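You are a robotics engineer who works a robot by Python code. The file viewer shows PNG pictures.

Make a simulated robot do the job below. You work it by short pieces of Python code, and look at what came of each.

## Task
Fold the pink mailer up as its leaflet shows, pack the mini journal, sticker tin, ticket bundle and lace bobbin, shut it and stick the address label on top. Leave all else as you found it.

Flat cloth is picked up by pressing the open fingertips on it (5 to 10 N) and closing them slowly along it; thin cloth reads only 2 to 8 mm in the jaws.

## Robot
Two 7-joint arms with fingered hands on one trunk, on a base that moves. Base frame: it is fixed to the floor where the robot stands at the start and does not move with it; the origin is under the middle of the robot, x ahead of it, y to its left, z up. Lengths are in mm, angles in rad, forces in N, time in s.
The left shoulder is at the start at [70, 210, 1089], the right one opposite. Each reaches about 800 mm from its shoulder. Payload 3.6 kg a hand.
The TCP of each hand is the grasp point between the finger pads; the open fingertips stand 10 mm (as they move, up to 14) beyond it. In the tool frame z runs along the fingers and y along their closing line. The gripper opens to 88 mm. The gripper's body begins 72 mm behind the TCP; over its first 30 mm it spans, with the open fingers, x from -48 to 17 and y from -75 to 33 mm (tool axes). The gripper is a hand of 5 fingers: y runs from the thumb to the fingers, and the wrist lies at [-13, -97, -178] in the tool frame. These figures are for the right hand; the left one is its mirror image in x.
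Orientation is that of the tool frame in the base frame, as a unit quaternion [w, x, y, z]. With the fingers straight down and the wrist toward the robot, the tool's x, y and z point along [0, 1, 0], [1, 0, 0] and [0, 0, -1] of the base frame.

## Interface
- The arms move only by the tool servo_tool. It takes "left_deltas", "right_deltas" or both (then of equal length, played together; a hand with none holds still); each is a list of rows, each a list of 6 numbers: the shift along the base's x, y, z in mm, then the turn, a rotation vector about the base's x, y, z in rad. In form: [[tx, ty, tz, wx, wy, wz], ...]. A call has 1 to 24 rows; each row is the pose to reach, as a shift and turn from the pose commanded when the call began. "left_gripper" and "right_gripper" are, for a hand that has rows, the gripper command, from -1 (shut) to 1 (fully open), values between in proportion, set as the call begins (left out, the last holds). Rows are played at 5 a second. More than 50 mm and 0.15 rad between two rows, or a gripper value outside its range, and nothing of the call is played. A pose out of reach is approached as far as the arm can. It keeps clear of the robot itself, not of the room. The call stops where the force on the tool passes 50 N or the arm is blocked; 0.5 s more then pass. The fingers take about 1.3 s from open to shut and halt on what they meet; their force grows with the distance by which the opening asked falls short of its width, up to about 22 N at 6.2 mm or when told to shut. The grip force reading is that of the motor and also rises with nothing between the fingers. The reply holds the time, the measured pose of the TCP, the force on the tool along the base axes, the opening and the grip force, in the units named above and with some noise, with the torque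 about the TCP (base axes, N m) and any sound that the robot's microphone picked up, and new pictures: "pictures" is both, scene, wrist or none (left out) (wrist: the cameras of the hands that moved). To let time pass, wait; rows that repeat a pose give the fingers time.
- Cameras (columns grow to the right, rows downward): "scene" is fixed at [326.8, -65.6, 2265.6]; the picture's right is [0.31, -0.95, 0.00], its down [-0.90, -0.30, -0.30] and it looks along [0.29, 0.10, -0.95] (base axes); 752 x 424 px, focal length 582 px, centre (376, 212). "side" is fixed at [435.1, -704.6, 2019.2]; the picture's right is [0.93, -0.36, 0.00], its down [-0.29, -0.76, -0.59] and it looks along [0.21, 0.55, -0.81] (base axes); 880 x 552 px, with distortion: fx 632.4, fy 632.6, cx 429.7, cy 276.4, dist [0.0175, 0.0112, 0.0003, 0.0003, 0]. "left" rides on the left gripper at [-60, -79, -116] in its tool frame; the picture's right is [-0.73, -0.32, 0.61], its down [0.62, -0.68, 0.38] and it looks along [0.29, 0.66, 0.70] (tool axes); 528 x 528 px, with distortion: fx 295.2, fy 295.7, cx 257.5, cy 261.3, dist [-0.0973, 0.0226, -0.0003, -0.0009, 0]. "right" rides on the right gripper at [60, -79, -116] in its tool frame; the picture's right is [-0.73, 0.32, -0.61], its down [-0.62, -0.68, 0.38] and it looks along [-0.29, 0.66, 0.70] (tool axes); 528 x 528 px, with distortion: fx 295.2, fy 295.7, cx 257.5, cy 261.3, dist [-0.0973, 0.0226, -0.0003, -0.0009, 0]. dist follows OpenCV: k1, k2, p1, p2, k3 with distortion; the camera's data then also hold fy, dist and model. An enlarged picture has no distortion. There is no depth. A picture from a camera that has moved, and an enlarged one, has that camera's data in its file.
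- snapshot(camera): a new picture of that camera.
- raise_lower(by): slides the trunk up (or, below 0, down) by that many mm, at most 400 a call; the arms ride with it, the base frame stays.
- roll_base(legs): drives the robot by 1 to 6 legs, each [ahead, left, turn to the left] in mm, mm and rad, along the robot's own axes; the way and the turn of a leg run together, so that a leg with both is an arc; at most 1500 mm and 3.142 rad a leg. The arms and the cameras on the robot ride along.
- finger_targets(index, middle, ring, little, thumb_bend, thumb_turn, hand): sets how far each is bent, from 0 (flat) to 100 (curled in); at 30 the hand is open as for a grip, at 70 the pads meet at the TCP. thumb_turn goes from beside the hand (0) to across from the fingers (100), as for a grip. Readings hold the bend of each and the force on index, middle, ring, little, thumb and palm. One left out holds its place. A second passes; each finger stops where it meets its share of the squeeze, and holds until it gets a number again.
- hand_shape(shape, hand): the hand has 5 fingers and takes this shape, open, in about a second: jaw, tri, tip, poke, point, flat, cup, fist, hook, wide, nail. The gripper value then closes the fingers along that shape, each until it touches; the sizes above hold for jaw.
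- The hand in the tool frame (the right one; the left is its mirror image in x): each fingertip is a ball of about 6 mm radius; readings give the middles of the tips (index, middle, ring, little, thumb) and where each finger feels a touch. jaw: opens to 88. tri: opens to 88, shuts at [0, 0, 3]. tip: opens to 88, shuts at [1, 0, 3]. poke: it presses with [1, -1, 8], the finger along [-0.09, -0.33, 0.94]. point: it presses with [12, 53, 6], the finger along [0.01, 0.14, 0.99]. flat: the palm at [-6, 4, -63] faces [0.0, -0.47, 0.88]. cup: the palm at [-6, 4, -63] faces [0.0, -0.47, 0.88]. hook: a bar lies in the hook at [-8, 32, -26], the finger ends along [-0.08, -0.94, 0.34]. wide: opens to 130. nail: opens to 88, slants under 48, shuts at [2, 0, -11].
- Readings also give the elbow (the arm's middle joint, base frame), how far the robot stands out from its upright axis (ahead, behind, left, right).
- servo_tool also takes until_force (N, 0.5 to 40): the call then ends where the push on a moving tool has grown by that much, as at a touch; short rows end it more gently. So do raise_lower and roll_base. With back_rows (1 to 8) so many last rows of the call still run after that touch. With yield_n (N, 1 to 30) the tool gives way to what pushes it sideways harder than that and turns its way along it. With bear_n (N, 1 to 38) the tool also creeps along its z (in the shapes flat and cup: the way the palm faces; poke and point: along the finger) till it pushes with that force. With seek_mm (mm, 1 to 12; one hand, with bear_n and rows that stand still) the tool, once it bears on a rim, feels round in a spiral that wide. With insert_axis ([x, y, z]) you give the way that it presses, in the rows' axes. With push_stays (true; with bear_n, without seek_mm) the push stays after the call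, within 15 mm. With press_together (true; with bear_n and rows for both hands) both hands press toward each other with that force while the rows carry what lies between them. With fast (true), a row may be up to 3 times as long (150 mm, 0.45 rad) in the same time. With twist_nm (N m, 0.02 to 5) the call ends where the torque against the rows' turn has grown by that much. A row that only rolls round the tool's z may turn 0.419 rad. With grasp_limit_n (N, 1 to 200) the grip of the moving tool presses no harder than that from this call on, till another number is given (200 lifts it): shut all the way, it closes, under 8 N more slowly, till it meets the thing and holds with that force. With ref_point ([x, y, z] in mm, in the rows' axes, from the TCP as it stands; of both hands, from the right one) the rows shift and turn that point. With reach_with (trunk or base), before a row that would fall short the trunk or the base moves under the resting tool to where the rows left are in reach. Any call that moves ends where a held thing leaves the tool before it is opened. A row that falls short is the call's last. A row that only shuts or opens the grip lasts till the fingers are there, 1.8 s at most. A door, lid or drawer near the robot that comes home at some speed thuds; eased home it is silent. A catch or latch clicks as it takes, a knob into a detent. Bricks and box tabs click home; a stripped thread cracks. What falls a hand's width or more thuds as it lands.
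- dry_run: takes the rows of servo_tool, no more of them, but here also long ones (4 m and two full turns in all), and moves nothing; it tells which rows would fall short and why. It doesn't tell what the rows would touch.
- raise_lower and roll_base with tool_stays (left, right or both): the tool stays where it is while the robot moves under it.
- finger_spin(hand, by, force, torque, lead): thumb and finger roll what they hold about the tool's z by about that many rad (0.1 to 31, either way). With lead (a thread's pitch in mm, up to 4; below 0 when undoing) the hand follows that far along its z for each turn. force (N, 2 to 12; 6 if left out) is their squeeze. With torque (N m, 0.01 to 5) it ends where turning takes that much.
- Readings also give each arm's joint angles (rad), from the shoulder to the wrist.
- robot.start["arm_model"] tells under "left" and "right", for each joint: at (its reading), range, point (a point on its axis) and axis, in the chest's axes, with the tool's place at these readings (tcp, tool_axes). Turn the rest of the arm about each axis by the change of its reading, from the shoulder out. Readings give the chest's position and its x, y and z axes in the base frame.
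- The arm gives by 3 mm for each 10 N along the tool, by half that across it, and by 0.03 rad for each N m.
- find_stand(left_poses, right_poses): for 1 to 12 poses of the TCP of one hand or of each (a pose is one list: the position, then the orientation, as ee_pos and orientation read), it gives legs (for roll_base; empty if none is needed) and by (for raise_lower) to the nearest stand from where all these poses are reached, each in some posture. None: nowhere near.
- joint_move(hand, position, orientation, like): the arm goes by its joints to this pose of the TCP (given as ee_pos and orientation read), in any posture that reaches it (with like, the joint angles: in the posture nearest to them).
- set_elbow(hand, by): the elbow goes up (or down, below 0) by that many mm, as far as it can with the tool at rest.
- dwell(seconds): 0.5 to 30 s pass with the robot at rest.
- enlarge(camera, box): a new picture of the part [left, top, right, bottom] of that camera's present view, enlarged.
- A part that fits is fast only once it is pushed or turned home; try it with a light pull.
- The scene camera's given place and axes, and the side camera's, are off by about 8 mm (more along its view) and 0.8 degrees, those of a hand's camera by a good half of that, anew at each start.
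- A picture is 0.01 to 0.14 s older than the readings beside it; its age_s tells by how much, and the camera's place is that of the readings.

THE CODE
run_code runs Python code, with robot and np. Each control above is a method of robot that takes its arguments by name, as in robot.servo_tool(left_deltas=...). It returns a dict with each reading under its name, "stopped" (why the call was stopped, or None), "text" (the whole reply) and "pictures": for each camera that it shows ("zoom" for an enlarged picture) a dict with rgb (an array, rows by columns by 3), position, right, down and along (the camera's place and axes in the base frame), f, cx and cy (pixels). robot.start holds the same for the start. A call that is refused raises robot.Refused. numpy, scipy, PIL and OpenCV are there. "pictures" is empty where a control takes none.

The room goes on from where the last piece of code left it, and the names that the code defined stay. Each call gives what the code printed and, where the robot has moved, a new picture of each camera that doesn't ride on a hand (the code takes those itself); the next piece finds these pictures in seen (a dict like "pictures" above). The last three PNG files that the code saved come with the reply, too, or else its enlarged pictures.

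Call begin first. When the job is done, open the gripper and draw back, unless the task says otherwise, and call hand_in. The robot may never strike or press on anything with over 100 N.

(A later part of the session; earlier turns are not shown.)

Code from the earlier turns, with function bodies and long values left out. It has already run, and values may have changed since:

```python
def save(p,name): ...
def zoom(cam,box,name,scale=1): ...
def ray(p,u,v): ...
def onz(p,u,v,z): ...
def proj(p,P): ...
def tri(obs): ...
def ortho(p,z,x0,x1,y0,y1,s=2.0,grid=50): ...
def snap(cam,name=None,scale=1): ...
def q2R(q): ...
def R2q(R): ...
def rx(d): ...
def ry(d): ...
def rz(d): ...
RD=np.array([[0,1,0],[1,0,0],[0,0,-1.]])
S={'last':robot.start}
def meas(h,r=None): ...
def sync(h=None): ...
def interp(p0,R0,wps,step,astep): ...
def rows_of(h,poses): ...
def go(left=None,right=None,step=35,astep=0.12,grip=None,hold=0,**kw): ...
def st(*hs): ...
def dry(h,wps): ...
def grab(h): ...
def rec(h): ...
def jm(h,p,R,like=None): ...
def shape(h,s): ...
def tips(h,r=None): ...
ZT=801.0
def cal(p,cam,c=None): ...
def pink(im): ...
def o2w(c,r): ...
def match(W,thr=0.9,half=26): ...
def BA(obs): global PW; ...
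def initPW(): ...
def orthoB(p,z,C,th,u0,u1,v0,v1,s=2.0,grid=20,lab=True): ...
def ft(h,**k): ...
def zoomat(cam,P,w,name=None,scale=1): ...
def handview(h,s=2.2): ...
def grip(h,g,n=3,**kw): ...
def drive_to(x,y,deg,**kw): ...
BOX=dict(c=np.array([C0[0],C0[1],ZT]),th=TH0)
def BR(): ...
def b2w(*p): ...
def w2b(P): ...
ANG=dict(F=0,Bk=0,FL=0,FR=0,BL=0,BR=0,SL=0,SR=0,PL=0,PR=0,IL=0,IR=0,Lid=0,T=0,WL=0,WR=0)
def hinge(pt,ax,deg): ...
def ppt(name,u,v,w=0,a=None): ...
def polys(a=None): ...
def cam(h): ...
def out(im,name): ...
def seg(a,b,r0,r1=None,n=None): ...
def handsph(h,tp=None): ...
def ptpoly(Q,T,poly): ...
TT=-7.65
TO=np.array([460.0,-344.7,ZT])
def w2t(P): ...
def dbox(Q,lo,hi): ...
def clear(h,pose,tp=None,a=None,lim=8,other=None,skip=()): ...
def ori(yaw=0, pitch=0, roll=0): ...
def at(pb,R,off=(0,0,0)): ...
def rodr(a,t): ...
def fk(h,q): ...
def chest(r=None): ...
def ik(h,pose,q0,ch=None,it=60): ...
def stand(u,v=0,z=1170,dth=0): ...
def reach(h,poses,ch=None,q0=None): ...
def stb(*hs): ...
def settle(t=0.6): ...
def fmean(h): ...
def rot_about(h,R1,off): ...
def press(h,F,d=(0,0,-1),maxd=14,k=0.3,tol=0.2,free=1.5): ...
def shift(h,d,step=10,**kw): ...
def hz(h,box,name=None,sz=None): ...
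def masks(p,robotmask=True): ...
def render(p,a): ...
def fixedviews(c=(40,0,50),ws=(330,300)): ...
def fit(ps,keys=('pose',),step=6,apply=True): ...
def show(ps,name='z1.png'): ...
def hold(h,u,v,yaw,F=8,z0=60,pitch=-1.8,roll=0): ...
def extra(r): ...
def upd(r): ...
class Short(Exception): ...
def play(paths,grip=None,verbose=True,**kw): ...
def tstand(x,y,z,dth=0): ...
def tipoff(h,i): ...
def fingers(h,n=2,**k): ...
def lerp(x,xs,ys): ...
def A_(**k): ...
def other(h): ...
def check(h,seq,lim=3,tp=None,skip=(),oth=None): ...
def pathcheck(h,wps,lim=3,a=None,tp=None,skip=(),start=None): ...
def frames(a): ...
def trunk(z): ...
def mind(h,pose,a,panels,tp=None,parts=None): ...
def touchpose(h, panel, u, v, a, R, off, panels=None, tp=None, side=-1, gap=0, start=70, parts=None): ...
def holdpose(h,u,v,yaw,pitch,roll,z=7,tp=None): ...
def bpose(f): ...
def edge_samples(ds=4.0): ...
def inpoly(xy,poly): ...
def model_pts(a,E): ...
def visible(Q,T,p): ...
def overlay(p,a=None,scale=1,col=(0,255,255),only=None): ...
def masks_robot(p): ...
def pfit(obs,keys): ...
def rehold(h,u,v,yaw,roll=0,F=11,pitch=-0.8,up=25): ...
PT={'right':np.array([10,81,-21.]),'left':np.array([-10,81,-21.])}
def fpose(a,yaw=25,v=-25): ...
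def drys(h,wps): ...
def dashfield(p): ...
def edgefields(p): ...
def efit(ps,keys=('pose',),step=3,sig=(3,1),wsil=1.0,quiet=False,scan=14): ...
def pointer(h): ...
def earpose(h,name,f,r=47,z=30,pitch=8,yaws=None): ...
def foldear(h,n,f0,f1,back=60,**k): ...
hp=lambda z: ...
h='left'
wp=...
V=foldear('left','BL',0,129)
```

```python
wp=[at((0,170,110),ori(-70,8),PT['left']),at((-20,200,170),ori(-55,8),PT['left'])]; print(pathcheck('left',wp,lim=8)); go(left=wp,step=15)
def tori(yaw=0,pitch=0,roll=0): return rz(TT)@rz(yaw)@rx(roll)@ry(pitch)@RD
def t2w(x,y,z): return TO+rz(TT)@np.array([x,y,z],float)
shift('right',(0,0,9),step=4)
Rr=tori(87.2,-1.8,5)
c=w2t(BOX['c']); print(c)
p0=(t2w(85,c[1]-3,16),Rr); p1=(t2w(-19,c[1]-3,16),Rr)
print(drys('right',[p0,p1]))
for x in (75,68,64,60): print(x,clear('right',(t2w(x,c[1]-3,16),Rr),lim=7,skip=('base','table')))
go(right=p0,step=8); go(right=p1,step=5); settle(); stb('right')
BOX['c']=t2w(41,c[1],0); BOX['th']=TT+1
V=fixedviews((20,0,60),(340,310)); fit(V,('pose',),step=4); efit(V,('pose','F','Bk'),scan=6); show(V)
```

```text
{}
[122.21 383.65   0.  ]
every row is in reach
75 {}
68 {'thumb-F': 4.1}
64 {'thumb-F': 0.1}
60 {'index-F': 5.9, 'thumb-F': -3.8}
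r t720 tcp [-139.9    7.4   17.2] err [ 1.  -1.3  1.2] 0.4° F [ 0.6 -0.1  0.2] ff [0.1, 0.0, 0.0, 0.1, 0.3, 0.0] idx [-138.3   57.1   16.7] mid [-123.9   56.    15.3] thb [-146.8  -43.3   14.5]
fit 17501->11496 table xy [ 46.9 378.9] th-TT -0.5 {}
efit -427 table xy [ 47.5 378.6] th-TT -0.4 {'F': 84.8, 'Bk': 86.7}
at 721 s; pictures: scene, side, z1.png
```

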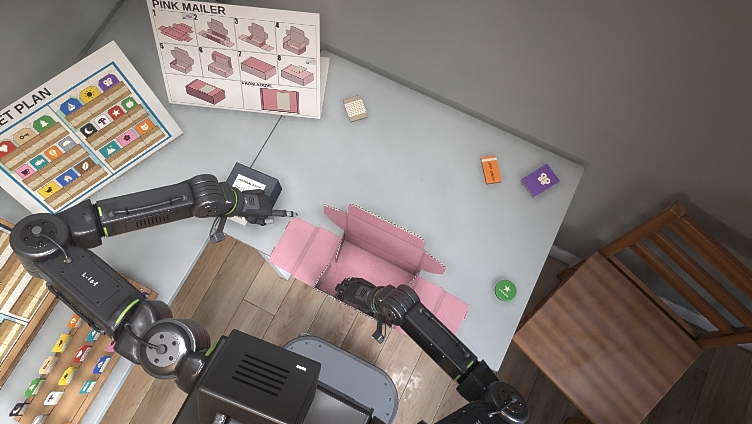

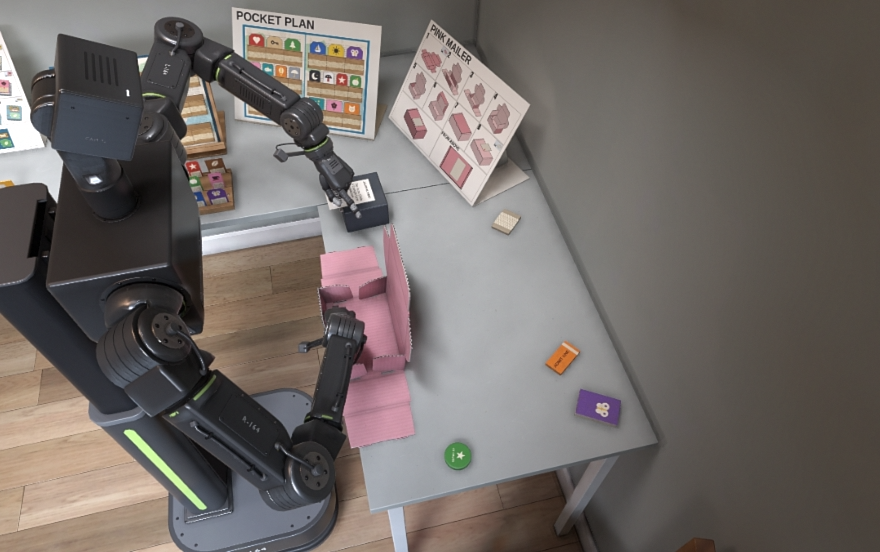

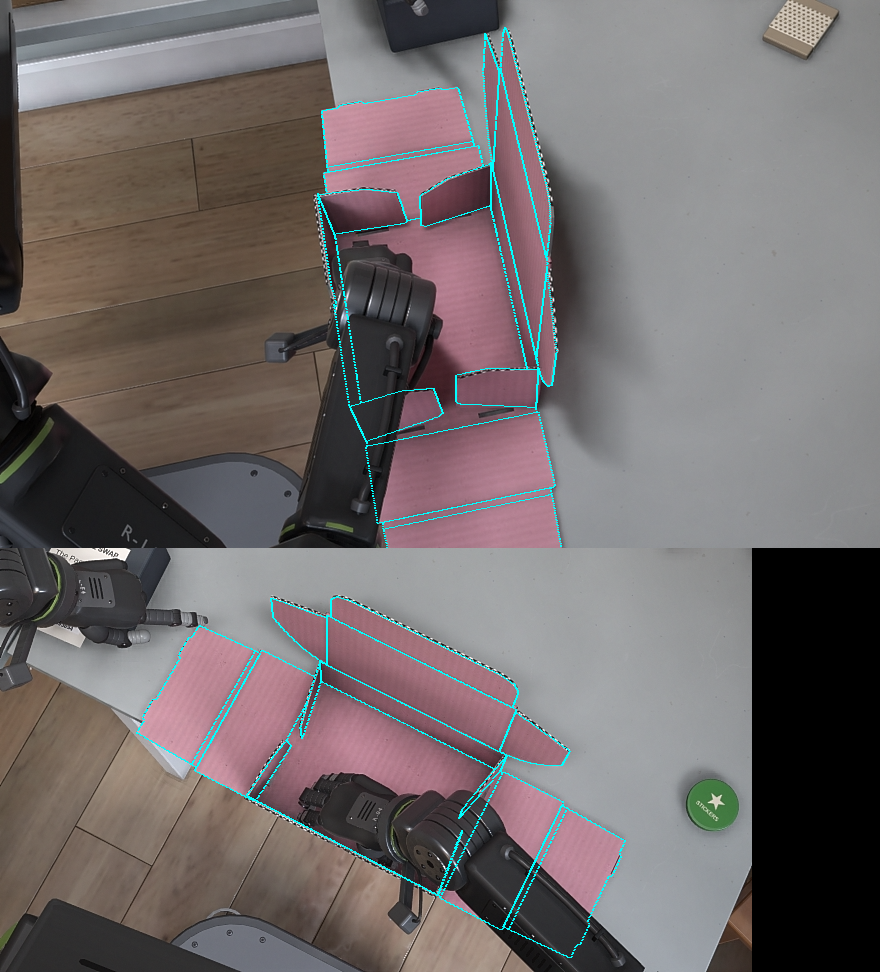

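```python
shift('right',(-7,0,0),step=3); shift('right',(25,0,0),step=8); settle()
BOX['c']=b2w(-7,0,0); V=fixedviews((0,0,40),(340,310)); efit(V,('pose',),scan=0)
out(np.vstack([orthoB(p,ZT,BOX['c'],BOX['th'],-110,10,-290,290,s=2.6,grid=20) for p in V]),'z1.png')
for sx in (-335,-380,-420,-460):
  for z in (1200,1260):
    ch=tstand(sx,378,z); q0=[1,.8,-1.4,1.7,0.3,-.7,0.6]
    print(sx,z,[reach(h,[at((-60,s*160,-10),ori(-s*10,-18),PT[h]),at((-50,s*145,40),ori(-s*10,-10),PT[h]),at((-45,s*115,55),ori(-s*20,0),PT[h])],ch,q0)[0]+reach(h,[at((20,0,10),ori(-s*88))],ch,q0)[0] for h,s in (('left',1),('right',-1))])
```

```text
efit -379 table xy [ 40.6 378.7] th-TT -0.4 {}
-335 1200 [[(0, 0.3), (0, 0.02), (29, 0.0), (0, 0.7)], [(0, 0.29), (0, 0.01), (28, 0.0), (0, 0.7)]]
-335 1260 [[(0, 0.5), (0, 0.23), (0, 0.1), (0, 0.81)], [(0, 0.49), (0, 0.23), (0, 0.1), (0, 0.81)]]
-380 1200 [[(0, 0.33), (0, 0.07), (1, 0.0), (0, 0.7)], [(0, 0.32), (0, 0.07), (1, 0.0), (0, 0.71)]]
-380 1260 [[(0, 0.57), (0, 0.28), (0, 0.18), (0, 0.79)], [(0, 0.55), (0, 0.28), (0, 0.18), (0, 0.8)]]
-420 1200 [[(0, 0.38), (0, 0.14), (0, 0.09), (0, 0.66)], [(0, 0.37), (0, 0.14), (0, 0.1), (0, 0.67)]]
-420 1260 [[(0, 0.62), (0, 0.34), (0, 0.27), (0, 0.72)], [(0, 0.61), (0, 0.34), (0, 0.27), (0, 0.73)]]
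-460 1200 [[(0, 0.44), (0, 0.23), (0, 0.21), (0, 0.59)], [(0, 0.44), (0, 0.23), (0, 0.21), (0, 0.6)]]
-460 1260 [[(0, 0.68), (0, 0.42), (0, 0.37), (0, 0.62)], [(0, 0.66), (0, 0.42), (0, 0.37), (0, 0.63)]]
at 724 s; pictures: scene, side, z1.png
```

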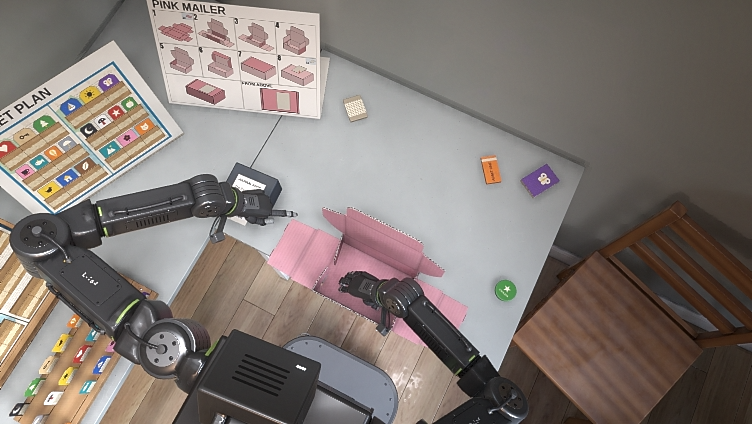

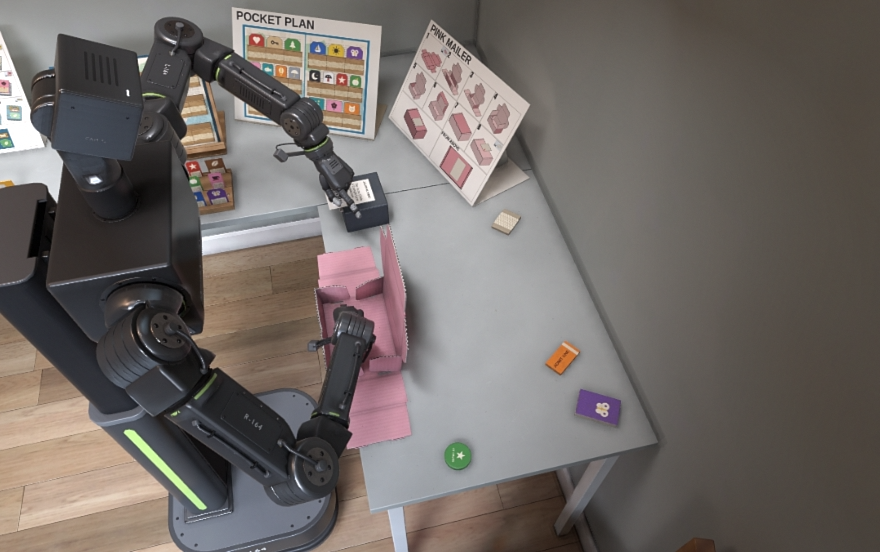

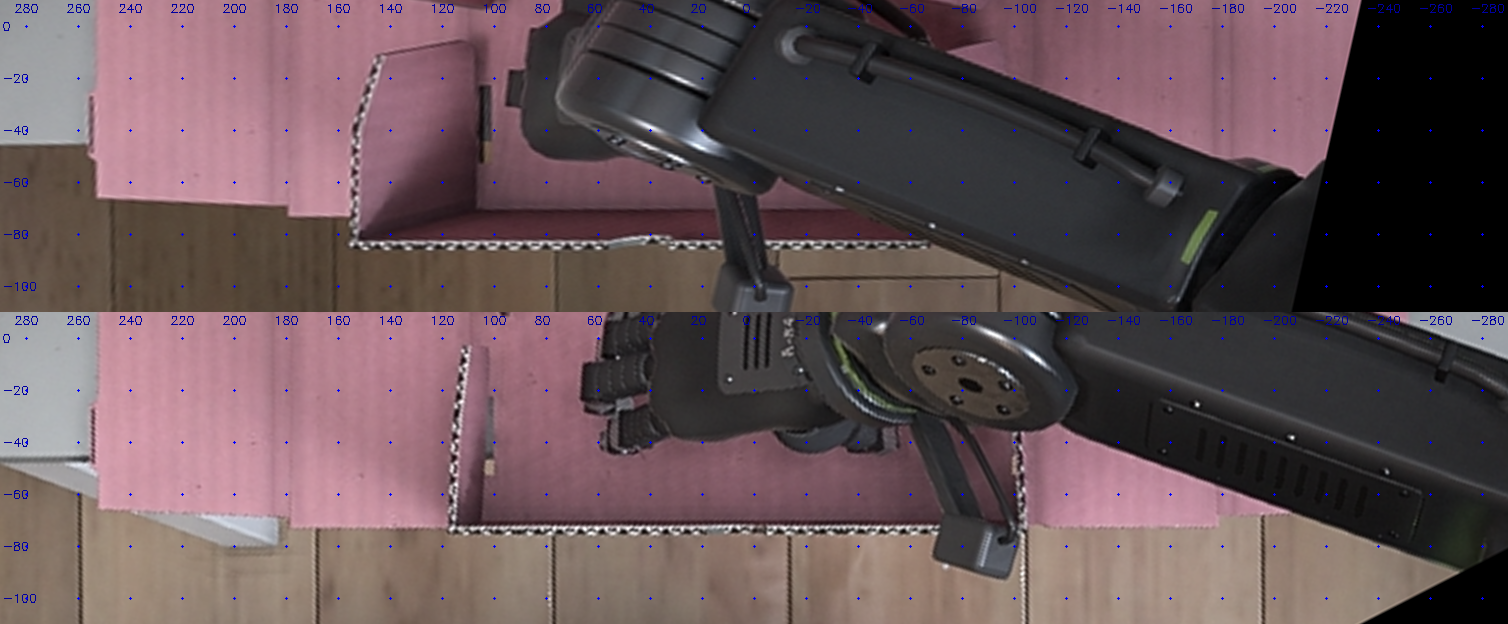

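```python
shift('right',(20,0,100),step=15)
P,_=tstand(-420,378,0); drive_to(P[0],P[1],TT); settle(); sync(); print(w2t(chest()[0]),S['last']['left_joint angles'])
hp=lambda z: holdpose('right',0,-5,88,-1.8,-3,z=z)
print(pathcheck('right',[hp(110),hp(13)],lim=10,skip=('base','table')))
go(right=hp(110),step=20); go(right=hp(12),step=14); print(press('right',13,tol=0.15)); stb('right')
def spose(h,f):
    s=1 if h=='left' else -1; n='SL' if s>0 else 'SR'; a=A_(**{n:f})
    R=ori(-s*float(lerp(f,[0,90],[0,12])),float(lerp(f,[0,90],[-20,-8])))
    return touchpose(h,n,float(lerp(f,[0,20,45],[-58,-55,-42])),s*163,a,R,PT[h],start=30,parts=['index'])
h='left'; Rs=ori(0,-20)
preS=[at((-110,190,110),ori(-25,0),PT[h]),at((-115,165,40),ori(-5,-15),PT[h]),at((-100,163,-15),Rs,PT[h]),at((-58,163,-15),Rs,PT[h])]
print(drys(h,preS+[spose(h,f) for f in (5,30,60,90)]),pathcheck(h,preS,lim=8))
check(h,[(f,spose(h,f),A_(SL=f)) for f in (0,10,20,40,60,80,90)],lim=8)
```

```text
None [96.6, 84.8, -0.13] [436.0, 267.0, 583.0, 430.0]
[-415.967  377.587  449.8  ] [1.693, 1.508, -2.059, 2.227, 1.433, -0.778, -0.169]
{}
13.2
r t741 tcp [ 0.6 -3.2  9.8] err [0.6 1.8 6.4] 0.6° F [-1.1 -1.4 13.2] ff [0.0, 3.7, 0.0, 0.0, 9.0, 0.0] idx [-2.2 46.5  8.5] mid [12.5 46.1  8.6] thb [ -1.9 -51.    7.8]
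left hand would fall short: row 1 (row 1: joint 4 at its end (1 is at the shoulder); short by 11.0 mm and 0.035 rad; another posture of the arm reaches the last pose; with reach_with the robot looks for a place from which the rows {'index-SL': -2.7}
0 ik 0 0.32 {'index-SL': 0.1}
10 ik 0 0.43 {'index-SL': 0.1, 'index-table': 7.2}
20 ik 0 0.48 {'index-SL': 0.1, 'index-PL': 5.7, 'index-table': 5.7}
40 ik 0 0.43 {'index-SL': 0.0, 'index-PL': 0.7, 'index-IL': 1.4}
60 ik 0 0.33 {'index-SL': 0.1, 'index-PL': -2.0, 'index-IL': -2.8}
80 ik 0 0.27 {'index-SL': 0.0, 'index-PL': 0.0, 'index-IL': 0.1}
90 ik 0 0.26 {'index-FL': 5.7, 'index-SL': -0.0, 'index-PL': 2.1, 'index-IL': 3.3}
at 741 s; pictures: scene, side
```

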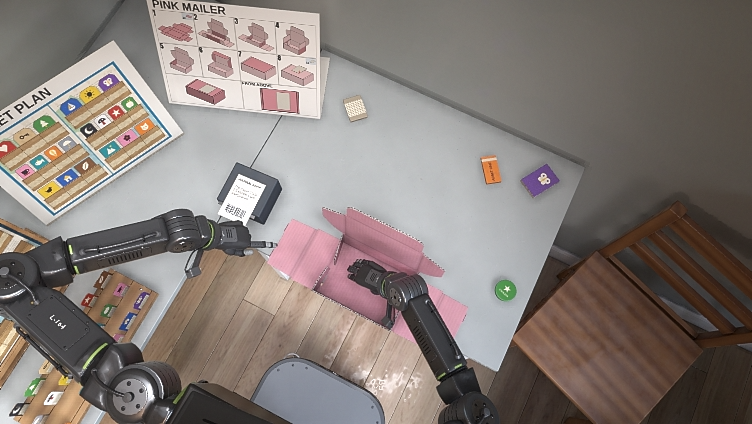

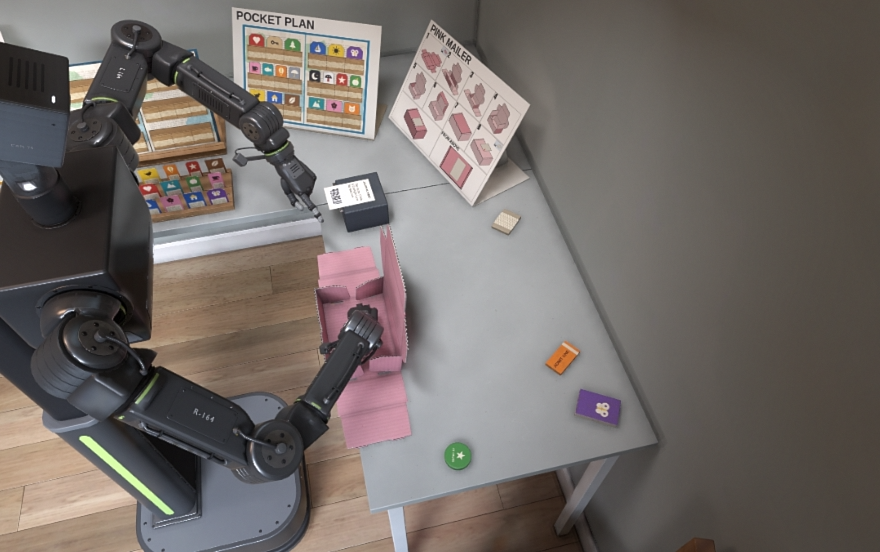

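```python
preS=[at((-95,190,70),ori(-45,0),PT[h]),at((-110,165,15),ori(-20,-15),PT[h]),at((-100,160,-24),Rs,PT[h]),at((-59,160,-24),Rs,PT[h])]
d=drys(h,preS+[spose(h,f) for f in (5,30,60,90)]); pc=pathcheck(h,preS,lim=10); print(d,pc)
assert d.startswith('every') and min(list(pc.values())+[9])>2
go(left=preS[:1],step=20); print(S['last']['left_elbow']); go(left=preS[1:3],step=15); print(S['last']['left_elbow'],S['last']['left_joint angles']); go(left=preS[3:],step=8)
go(left=[spose(h,f) for f in (0,10,20,30,45)],step=5); settle(); stb()
ANG['SL']=45; V=fixedviews((0,90,40),(260,230)); efit(V,('pose','SL','IL'),scan=14); show(V)
```

```text
every row is in reach {'index-SL': 5.3, 'index-table': 9.7}
[282.1, 575.3, 1222.0]
[284.4, 485.3, 1039.3] [0.307, 0.86, -1.744, 1.911, -0.852, -1.29, 2.033]
l t757 tcp [-117.6  180.3  -15.7] err [-1.5  1.5 -0. ] 0.3° F [-1.4  0.8 -1.4] ff [1.6, 0.0, 0.0, 0.0, 0.0, 0.0] idx [-43.4 166.2  29. ] mid [-134.3  189.8   28.9] thb [-99.7 163.7  12.8]
r t757 tcp [ 0.7 -2.8  9.9] err [0.7 2.2 6.5] 0.4° F [ 0.8  0.8 12.5] ff [0.1, 3.5, 0.0, 0.0, 9.2, 0.0] idx [-2.4 46.9  8.7] mid [11.9 48.7  8.5] thb [ -1.1 -51.4   7.5]
efit -609 table xy [ 42.  378.8] th-TT -1.2 {'SL': 41.0, 'IL': -1.2}
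at 757 s; pictures: scene, side, z1.png
```

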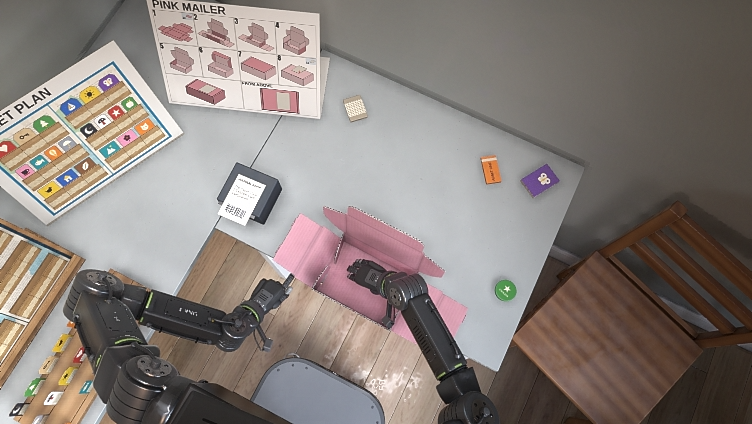

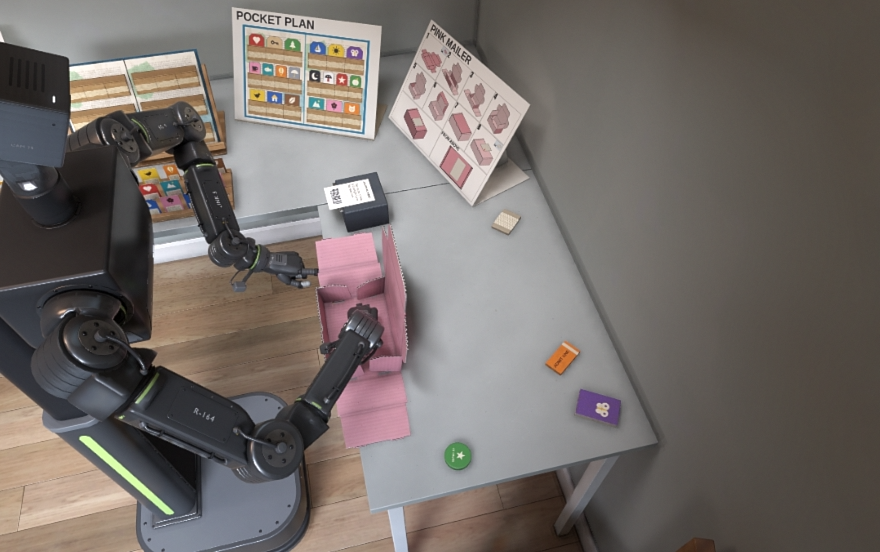

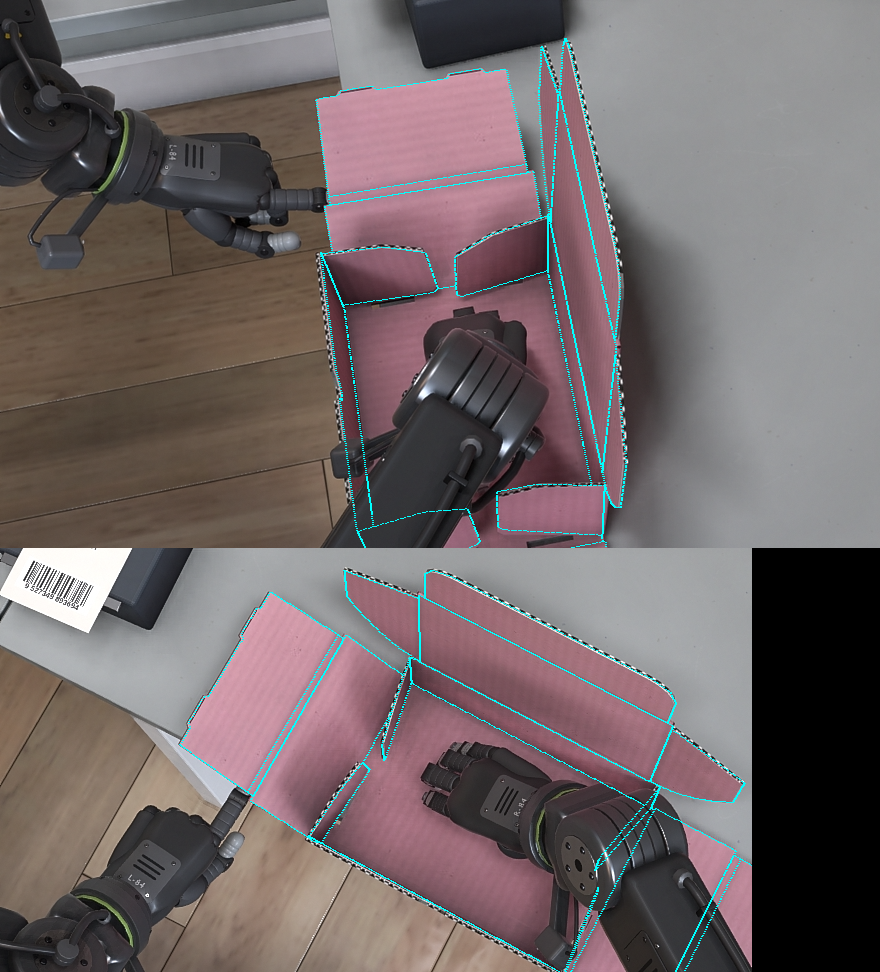

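```python
def spose(h,f):
    s=1 if h=='left' else -1; n='SL' if s>0 else 'SR'; a=A_(**{n:f})
    R=ori(-s*float(lerp(f,[0,90],[0,12])),float(lerp(f,[0,90],[-20,-8])))
    return touchpose(h,n,float(lerp(f,[0,20,45],[-58,-55,-42])),s*float(lerp(f,[25,60],[163,155])),a,R,PT[h],start=30,parts=['index'])
go(left=[spose(h,f) for f in (55,65,75,85)],step=5); settle(); stb()
go(left=[spose(h,f) for f in (90,94)],step=3); settle(); stb()
ANG['SL']=88; ANG['IL']=0; V=fixedviews((0,70,60),(240,210)); efit(V,('pose','SL','IL','FL','BL'),scan=8); show(V)
```

```text
l t763 tcp [-117.8  143.4   12. ] err [-0.2  2.2 -1. ] 0.5° F [ 0.4  2.5 -0.5] ff [1.5, 0.1, 0.0, 0.1, 0.1, 0.0] idx [-41.9 114.4  51.4] mid [-129.7  153.6   57.9] thb [-99.  124.9  38.7]
r t763 tcp [-0.6 -3.1  9.8] err [0.7 2.1 6.4] 0.5° F [ 1.2 -0.5 12.2] ff [0.0, 4.1, 0.1, 0.1, 8.2, 0.0] idx [-4.7 46.5  8.7] mid [ 9.7 47.2  8.8] thb [ -1.5 -52.1   8.2]
l t765 tcp [-118.   144.2   13.9] err [-0.4  2.1 -1.1] 0.4° F [ 0.2  1.6 -0.9] ff [2.5, 0.1, 0.0, 0.0, 0.0, 0.0] idx [-44.6 113.6  48.2] mid [-129.2  154.5   60. ] thb [-99.2 125.4  40.3]
r t765 tcp [-0.4 -3.1  9.7] err [0.9 2.1 6.3] 0.5° F [ 1.5 -0.7 12.6] ff [0.0, 3.9, 0.0, 0.0, 8.4, 0.0] idx [-4.4 46.5  8.5] mid [ 9.4 45.4  8.3] thb [ -1.8 -51.9   8.3]
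efit -488 table xy [ 41.8 378.8] th-TT -1.2 {'SL': 89.5, 'IL': 3.0, 'FL': 95.0, 'BL': 102.2}
at 766 s; pictures: scene, side, z1.png
```

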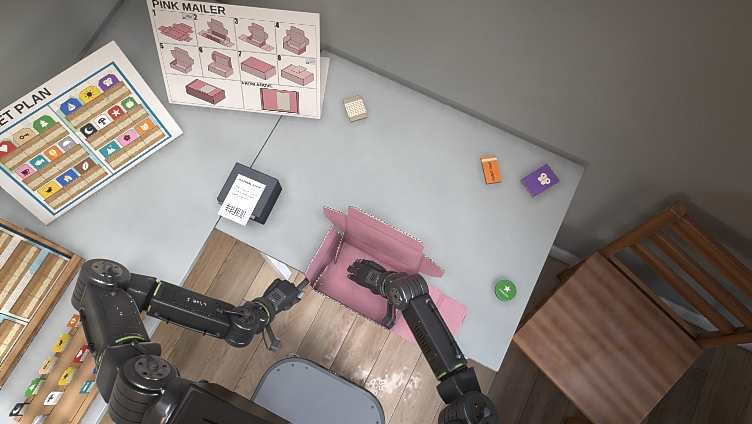

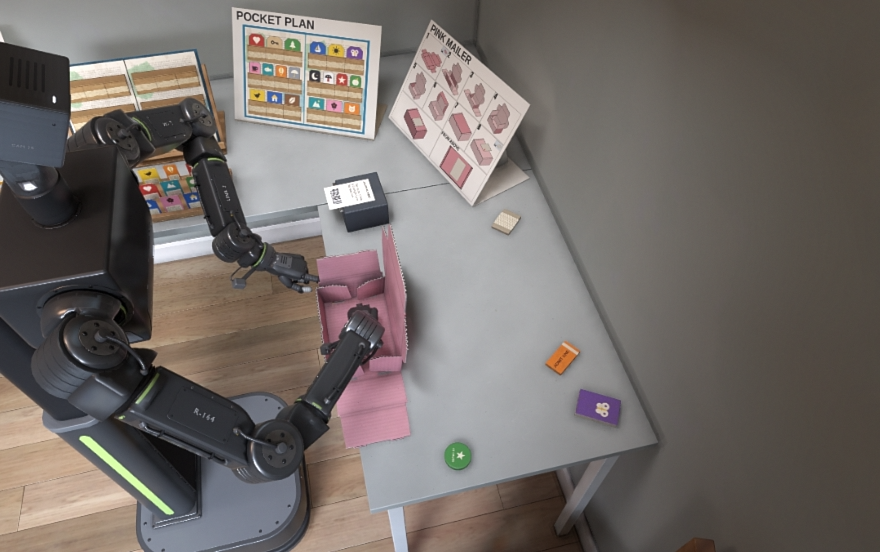

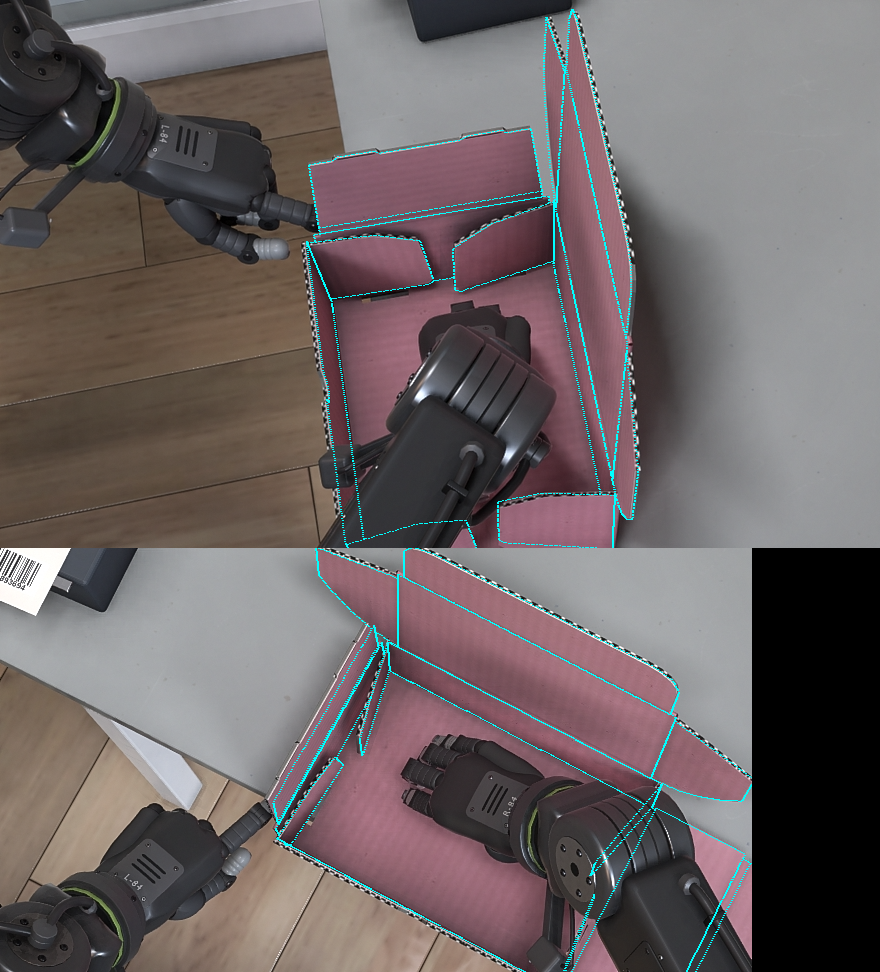

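```python
go(left=[spose('left',f) for f in (80,65,50,40)],step=6); shift('left',(-50,5,0)); settle()
ANG['SL']=58; ANG['IL']=0; V=fixedviews((0,70,60),(240,210)); efit(V,('pose','SL','IL'),scan=12); show(V)
wp=[at((-100,200,70),ori(-45,0),PT['left']),at((-70,170,190),ori(-70,5),PT['left'])]
print(drys('left',wp),pathcheck('left',wp,lim=12))
wr=[holdpose('right',0,-5,88,-1.8,-3,z=110),at((-60,-260,130),ori(70,5))]
print(drys('right',wr),pathcheck('right',wr[1:],lim=12,start=wr[0]))
```

```text
efit -653 table xy [ 41.8 378.8] th-TT -1.2 {'SL': 61.5, 'IL': 0.5}
every row is in reach {}
every row is in reach {}
at 777 s; pictures: scene, side, z1.png
```

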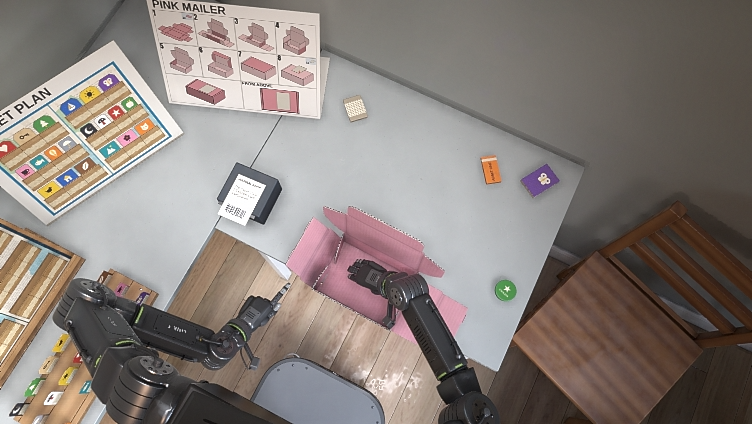

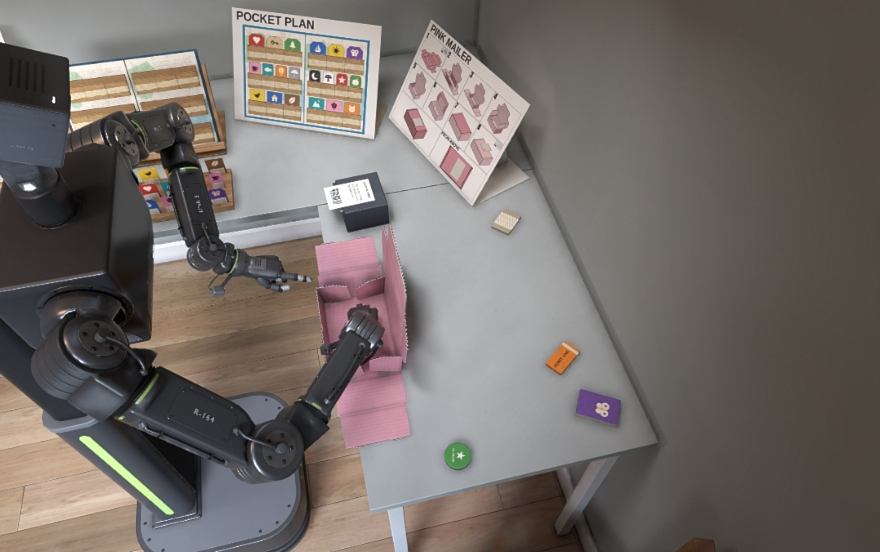

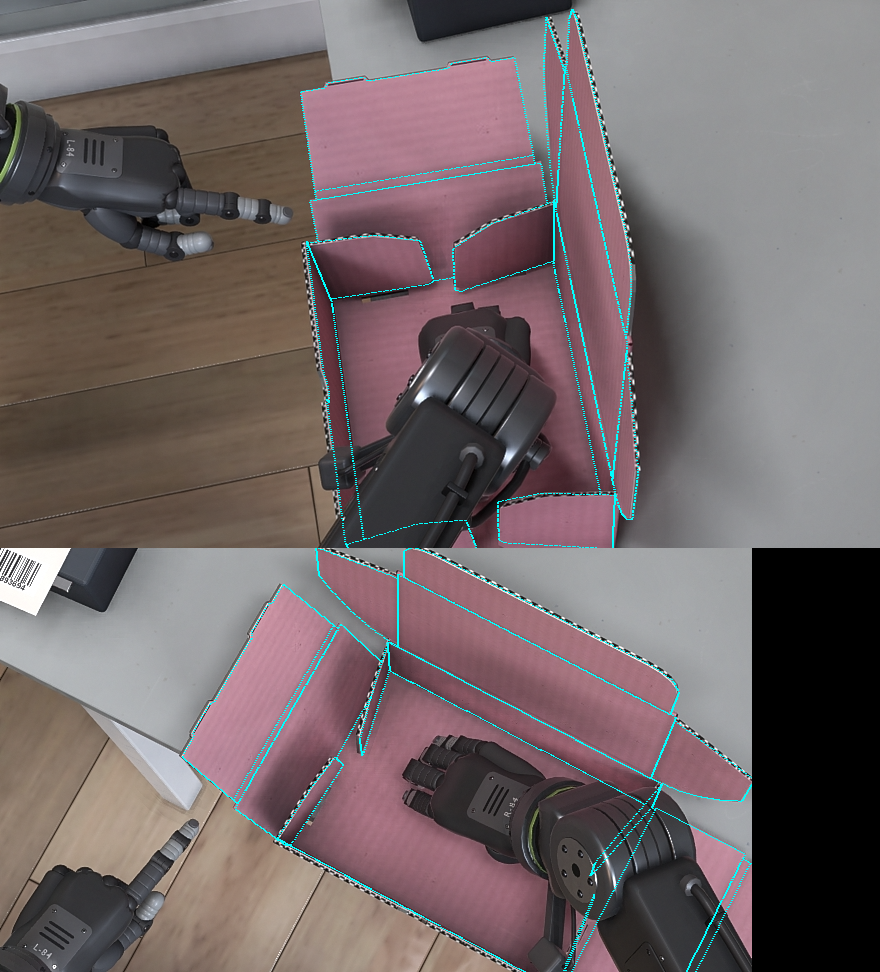

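```python
go(left=wp,step=16); go(right=wr,step=18); shape('left','jaw'); pointer('right'); settle()
hp=lambda z: holdpose('left',0,0,-88,-1.8,3,z=z)
pc=pathcheck('left',[hp(170),hp(13)],lim=12,skip=('base','table')); d=drys('left',[hp(170),hp(13)]); print(pc,d); assert not pc and d.startswith('every')
go(left=hp(170),step=20); go(left=hp(12),step=16); print(press('left',13,tol=0.15)); stb('left')
h='right'
preS=[at((-95,-190,70),ori(45,0),PT[h]),at((-110,-165,15),ori(20,-15),PT[h]),at((-100,-160,-24),Rs,PT[h]),at((-59,-160,-24),Rs,PT[h])]
d=drys(h,preS+[spose(h,f) for f in (5,30,60,90)]); pc=pathcheck(h,preS,lim=10); print(d,pc)
check(h,[(f,spose(h,f),A_(SR=f)) for f in (0,10,20,40,60,80,90)],lim=8)
```

```text
[[10.1, 81.2, -20.6], [-7.8, -6.5, -47.7], [-21.5, -7.7, -52.9], [-31.1, -9.0, -54.8], [15.4, 25.7, -22.7]] [0.654, 1.312, -0.99, 2.066, 1.552, -0.918, -0.614]
{} every row is in reach
11.3
l t808 tcp [-0.1  0.6  9.3] err [-0.1  0.6  3.6] 0.3° F [-0.9  2.6 11.3] ff [0.1, 3.7, 0.1, 0.0, 7.9, 0.0] idx [ -3.5 -48.1   8.1] mid [ 10.2 -48.6   7.9] thb [-2.1 49.7  7.7]
every row is in reach {'index-SR': 4.6, 'index-table': 9.5}
0 ik 0 0.63 {'index-SR': 0.1}
10 ik 0 0.57 {'index-SR': 0.1, 'index-PR': 7.8, 'index-table': 7.1}
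20 ik 0 0.52 {'index-SR': 0.1, 'index-PR': 5.3, 'index-table': 5.6}
40 ik 0 0.43 {'index-SR': 0.0, 'index-PR': 0.7, 'index-IR': 3.5}
60 ik 0 0.35 {'index-SR': 0.1, 'index-PR': 0.1, 'index-IR': 1.8}
80 ik 0 0.3 {'index-SR': -0.0, 'index-PR': 0.4, 'index-IR': 1.1}
90 ik 0 0.29 {'index-FR': 6.1, 'index-SR': -0.0, 'index-PR': 4.2, 'index-IR': 5.5}
at 809 s; pictures: scene, side
```

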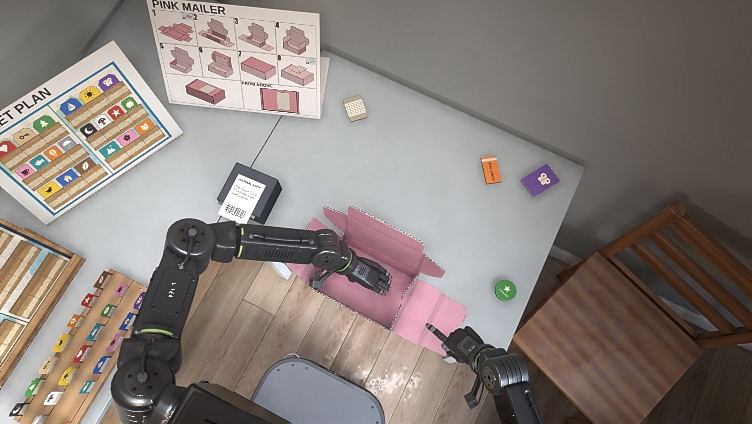

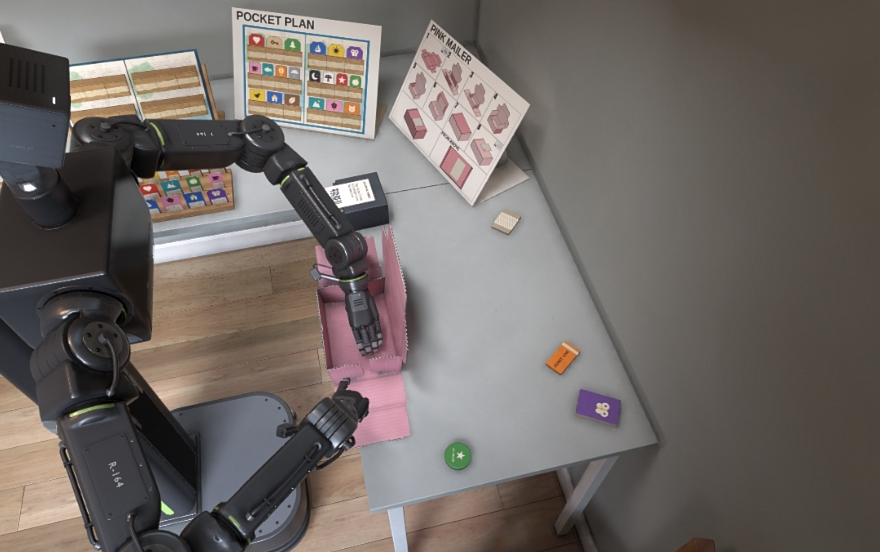

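```python
go(right=preS[:3],step=16); print(S['last']['right_joint angles']); go(right=preS[3:],step=8)
go(right=[spose(h,f) for f in (0,10,20,30,45,55,65,75,85)],step=5); settle(); stb()
go(right=[spose(h,f) for f in (90,94)],step=3); settle(); stb()
ANG['SR']=88; V=fixedviews((0,-70,60),(240,210)); efit(V,('pose','SR','IR','FR','BR'),scan=8); show(V,'z2.png')
go(right=[spose(h,f) for f in (80,65,50,40)],step=6); shift('right',(-50,-5,0)); settle()
ANG['SR']=61; ANG['IR']=0; V=fixedviews((0,0,60),(300,270)); efit(V,('pose','SR','SL','F','Bk'),scan=8); show(V)
```

```text
[-0.407, 0.668, -0.826, 1.916, -1.047, -0.855, 1.648]
l t825 tcp [0.9 1.3 8.8] err [0.9 1.3 3.1] 0.5° F [ 2.3  0.2 11.1] ff [0.0, 3.2, 0.0, 0.0, 8.2, 0.0] idx [ -2.9 -47.4   7.6] mid [ 12.  -48.8   8.4] thb [-1.3 50.   6.4]
r t825 tcp [-114.7 -142.6   14.9] err [1.  1.5 0.8] 0.2° F [-0.5 -1.1 -0.4] ff [1.2, 0.0, 0.1, 0.0, 0.1, 0.1] idx [ -36.3 -122.8   54.4] mid [-126.6 -153.1   61. ] thb [ -96.2 -123.3   41.3]
l t827 tcp [-0.5  2.   9.7] err [-0.5  2.   4. ] 0.2° F [ 0.2  4.1 12.1] ff [0.0, 6.6, 0.0, 0.0, 5.9, 0.0] idx [ -4.1 -46.7   8.8] mid [ 10.2 -44.8   7.8] thb [-4.  51.9  7.1]
r t827 tcp [-113.2 -132.2   16.8] err [2.5 0.2 1.1] 1.1° F [ 0.7 -6.3  1.2] ff [6.2, 0.0, 0.0, 0.0, 0.0, 0.0] idx [ -39.9 -109.9   48.9] mid [-124.9 -142.8   63. ] thb [ -94.5 -113.    43.2]
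efit -164 table xy [ 44.5 381.9] th-TT 0.0 {'SR': 92.5, 'IR': -1.2, 'FR': 101.5, 'BR': 110.5}
efit -257 table xy [ 44.5 385.2] th-TT -0.7 {'SR': 67.0, 'SL': 61.0, 'F': 85.2, 'Bk': 87.2}
at 836 s; pictures: scene, side, z2.png, z1.png
```

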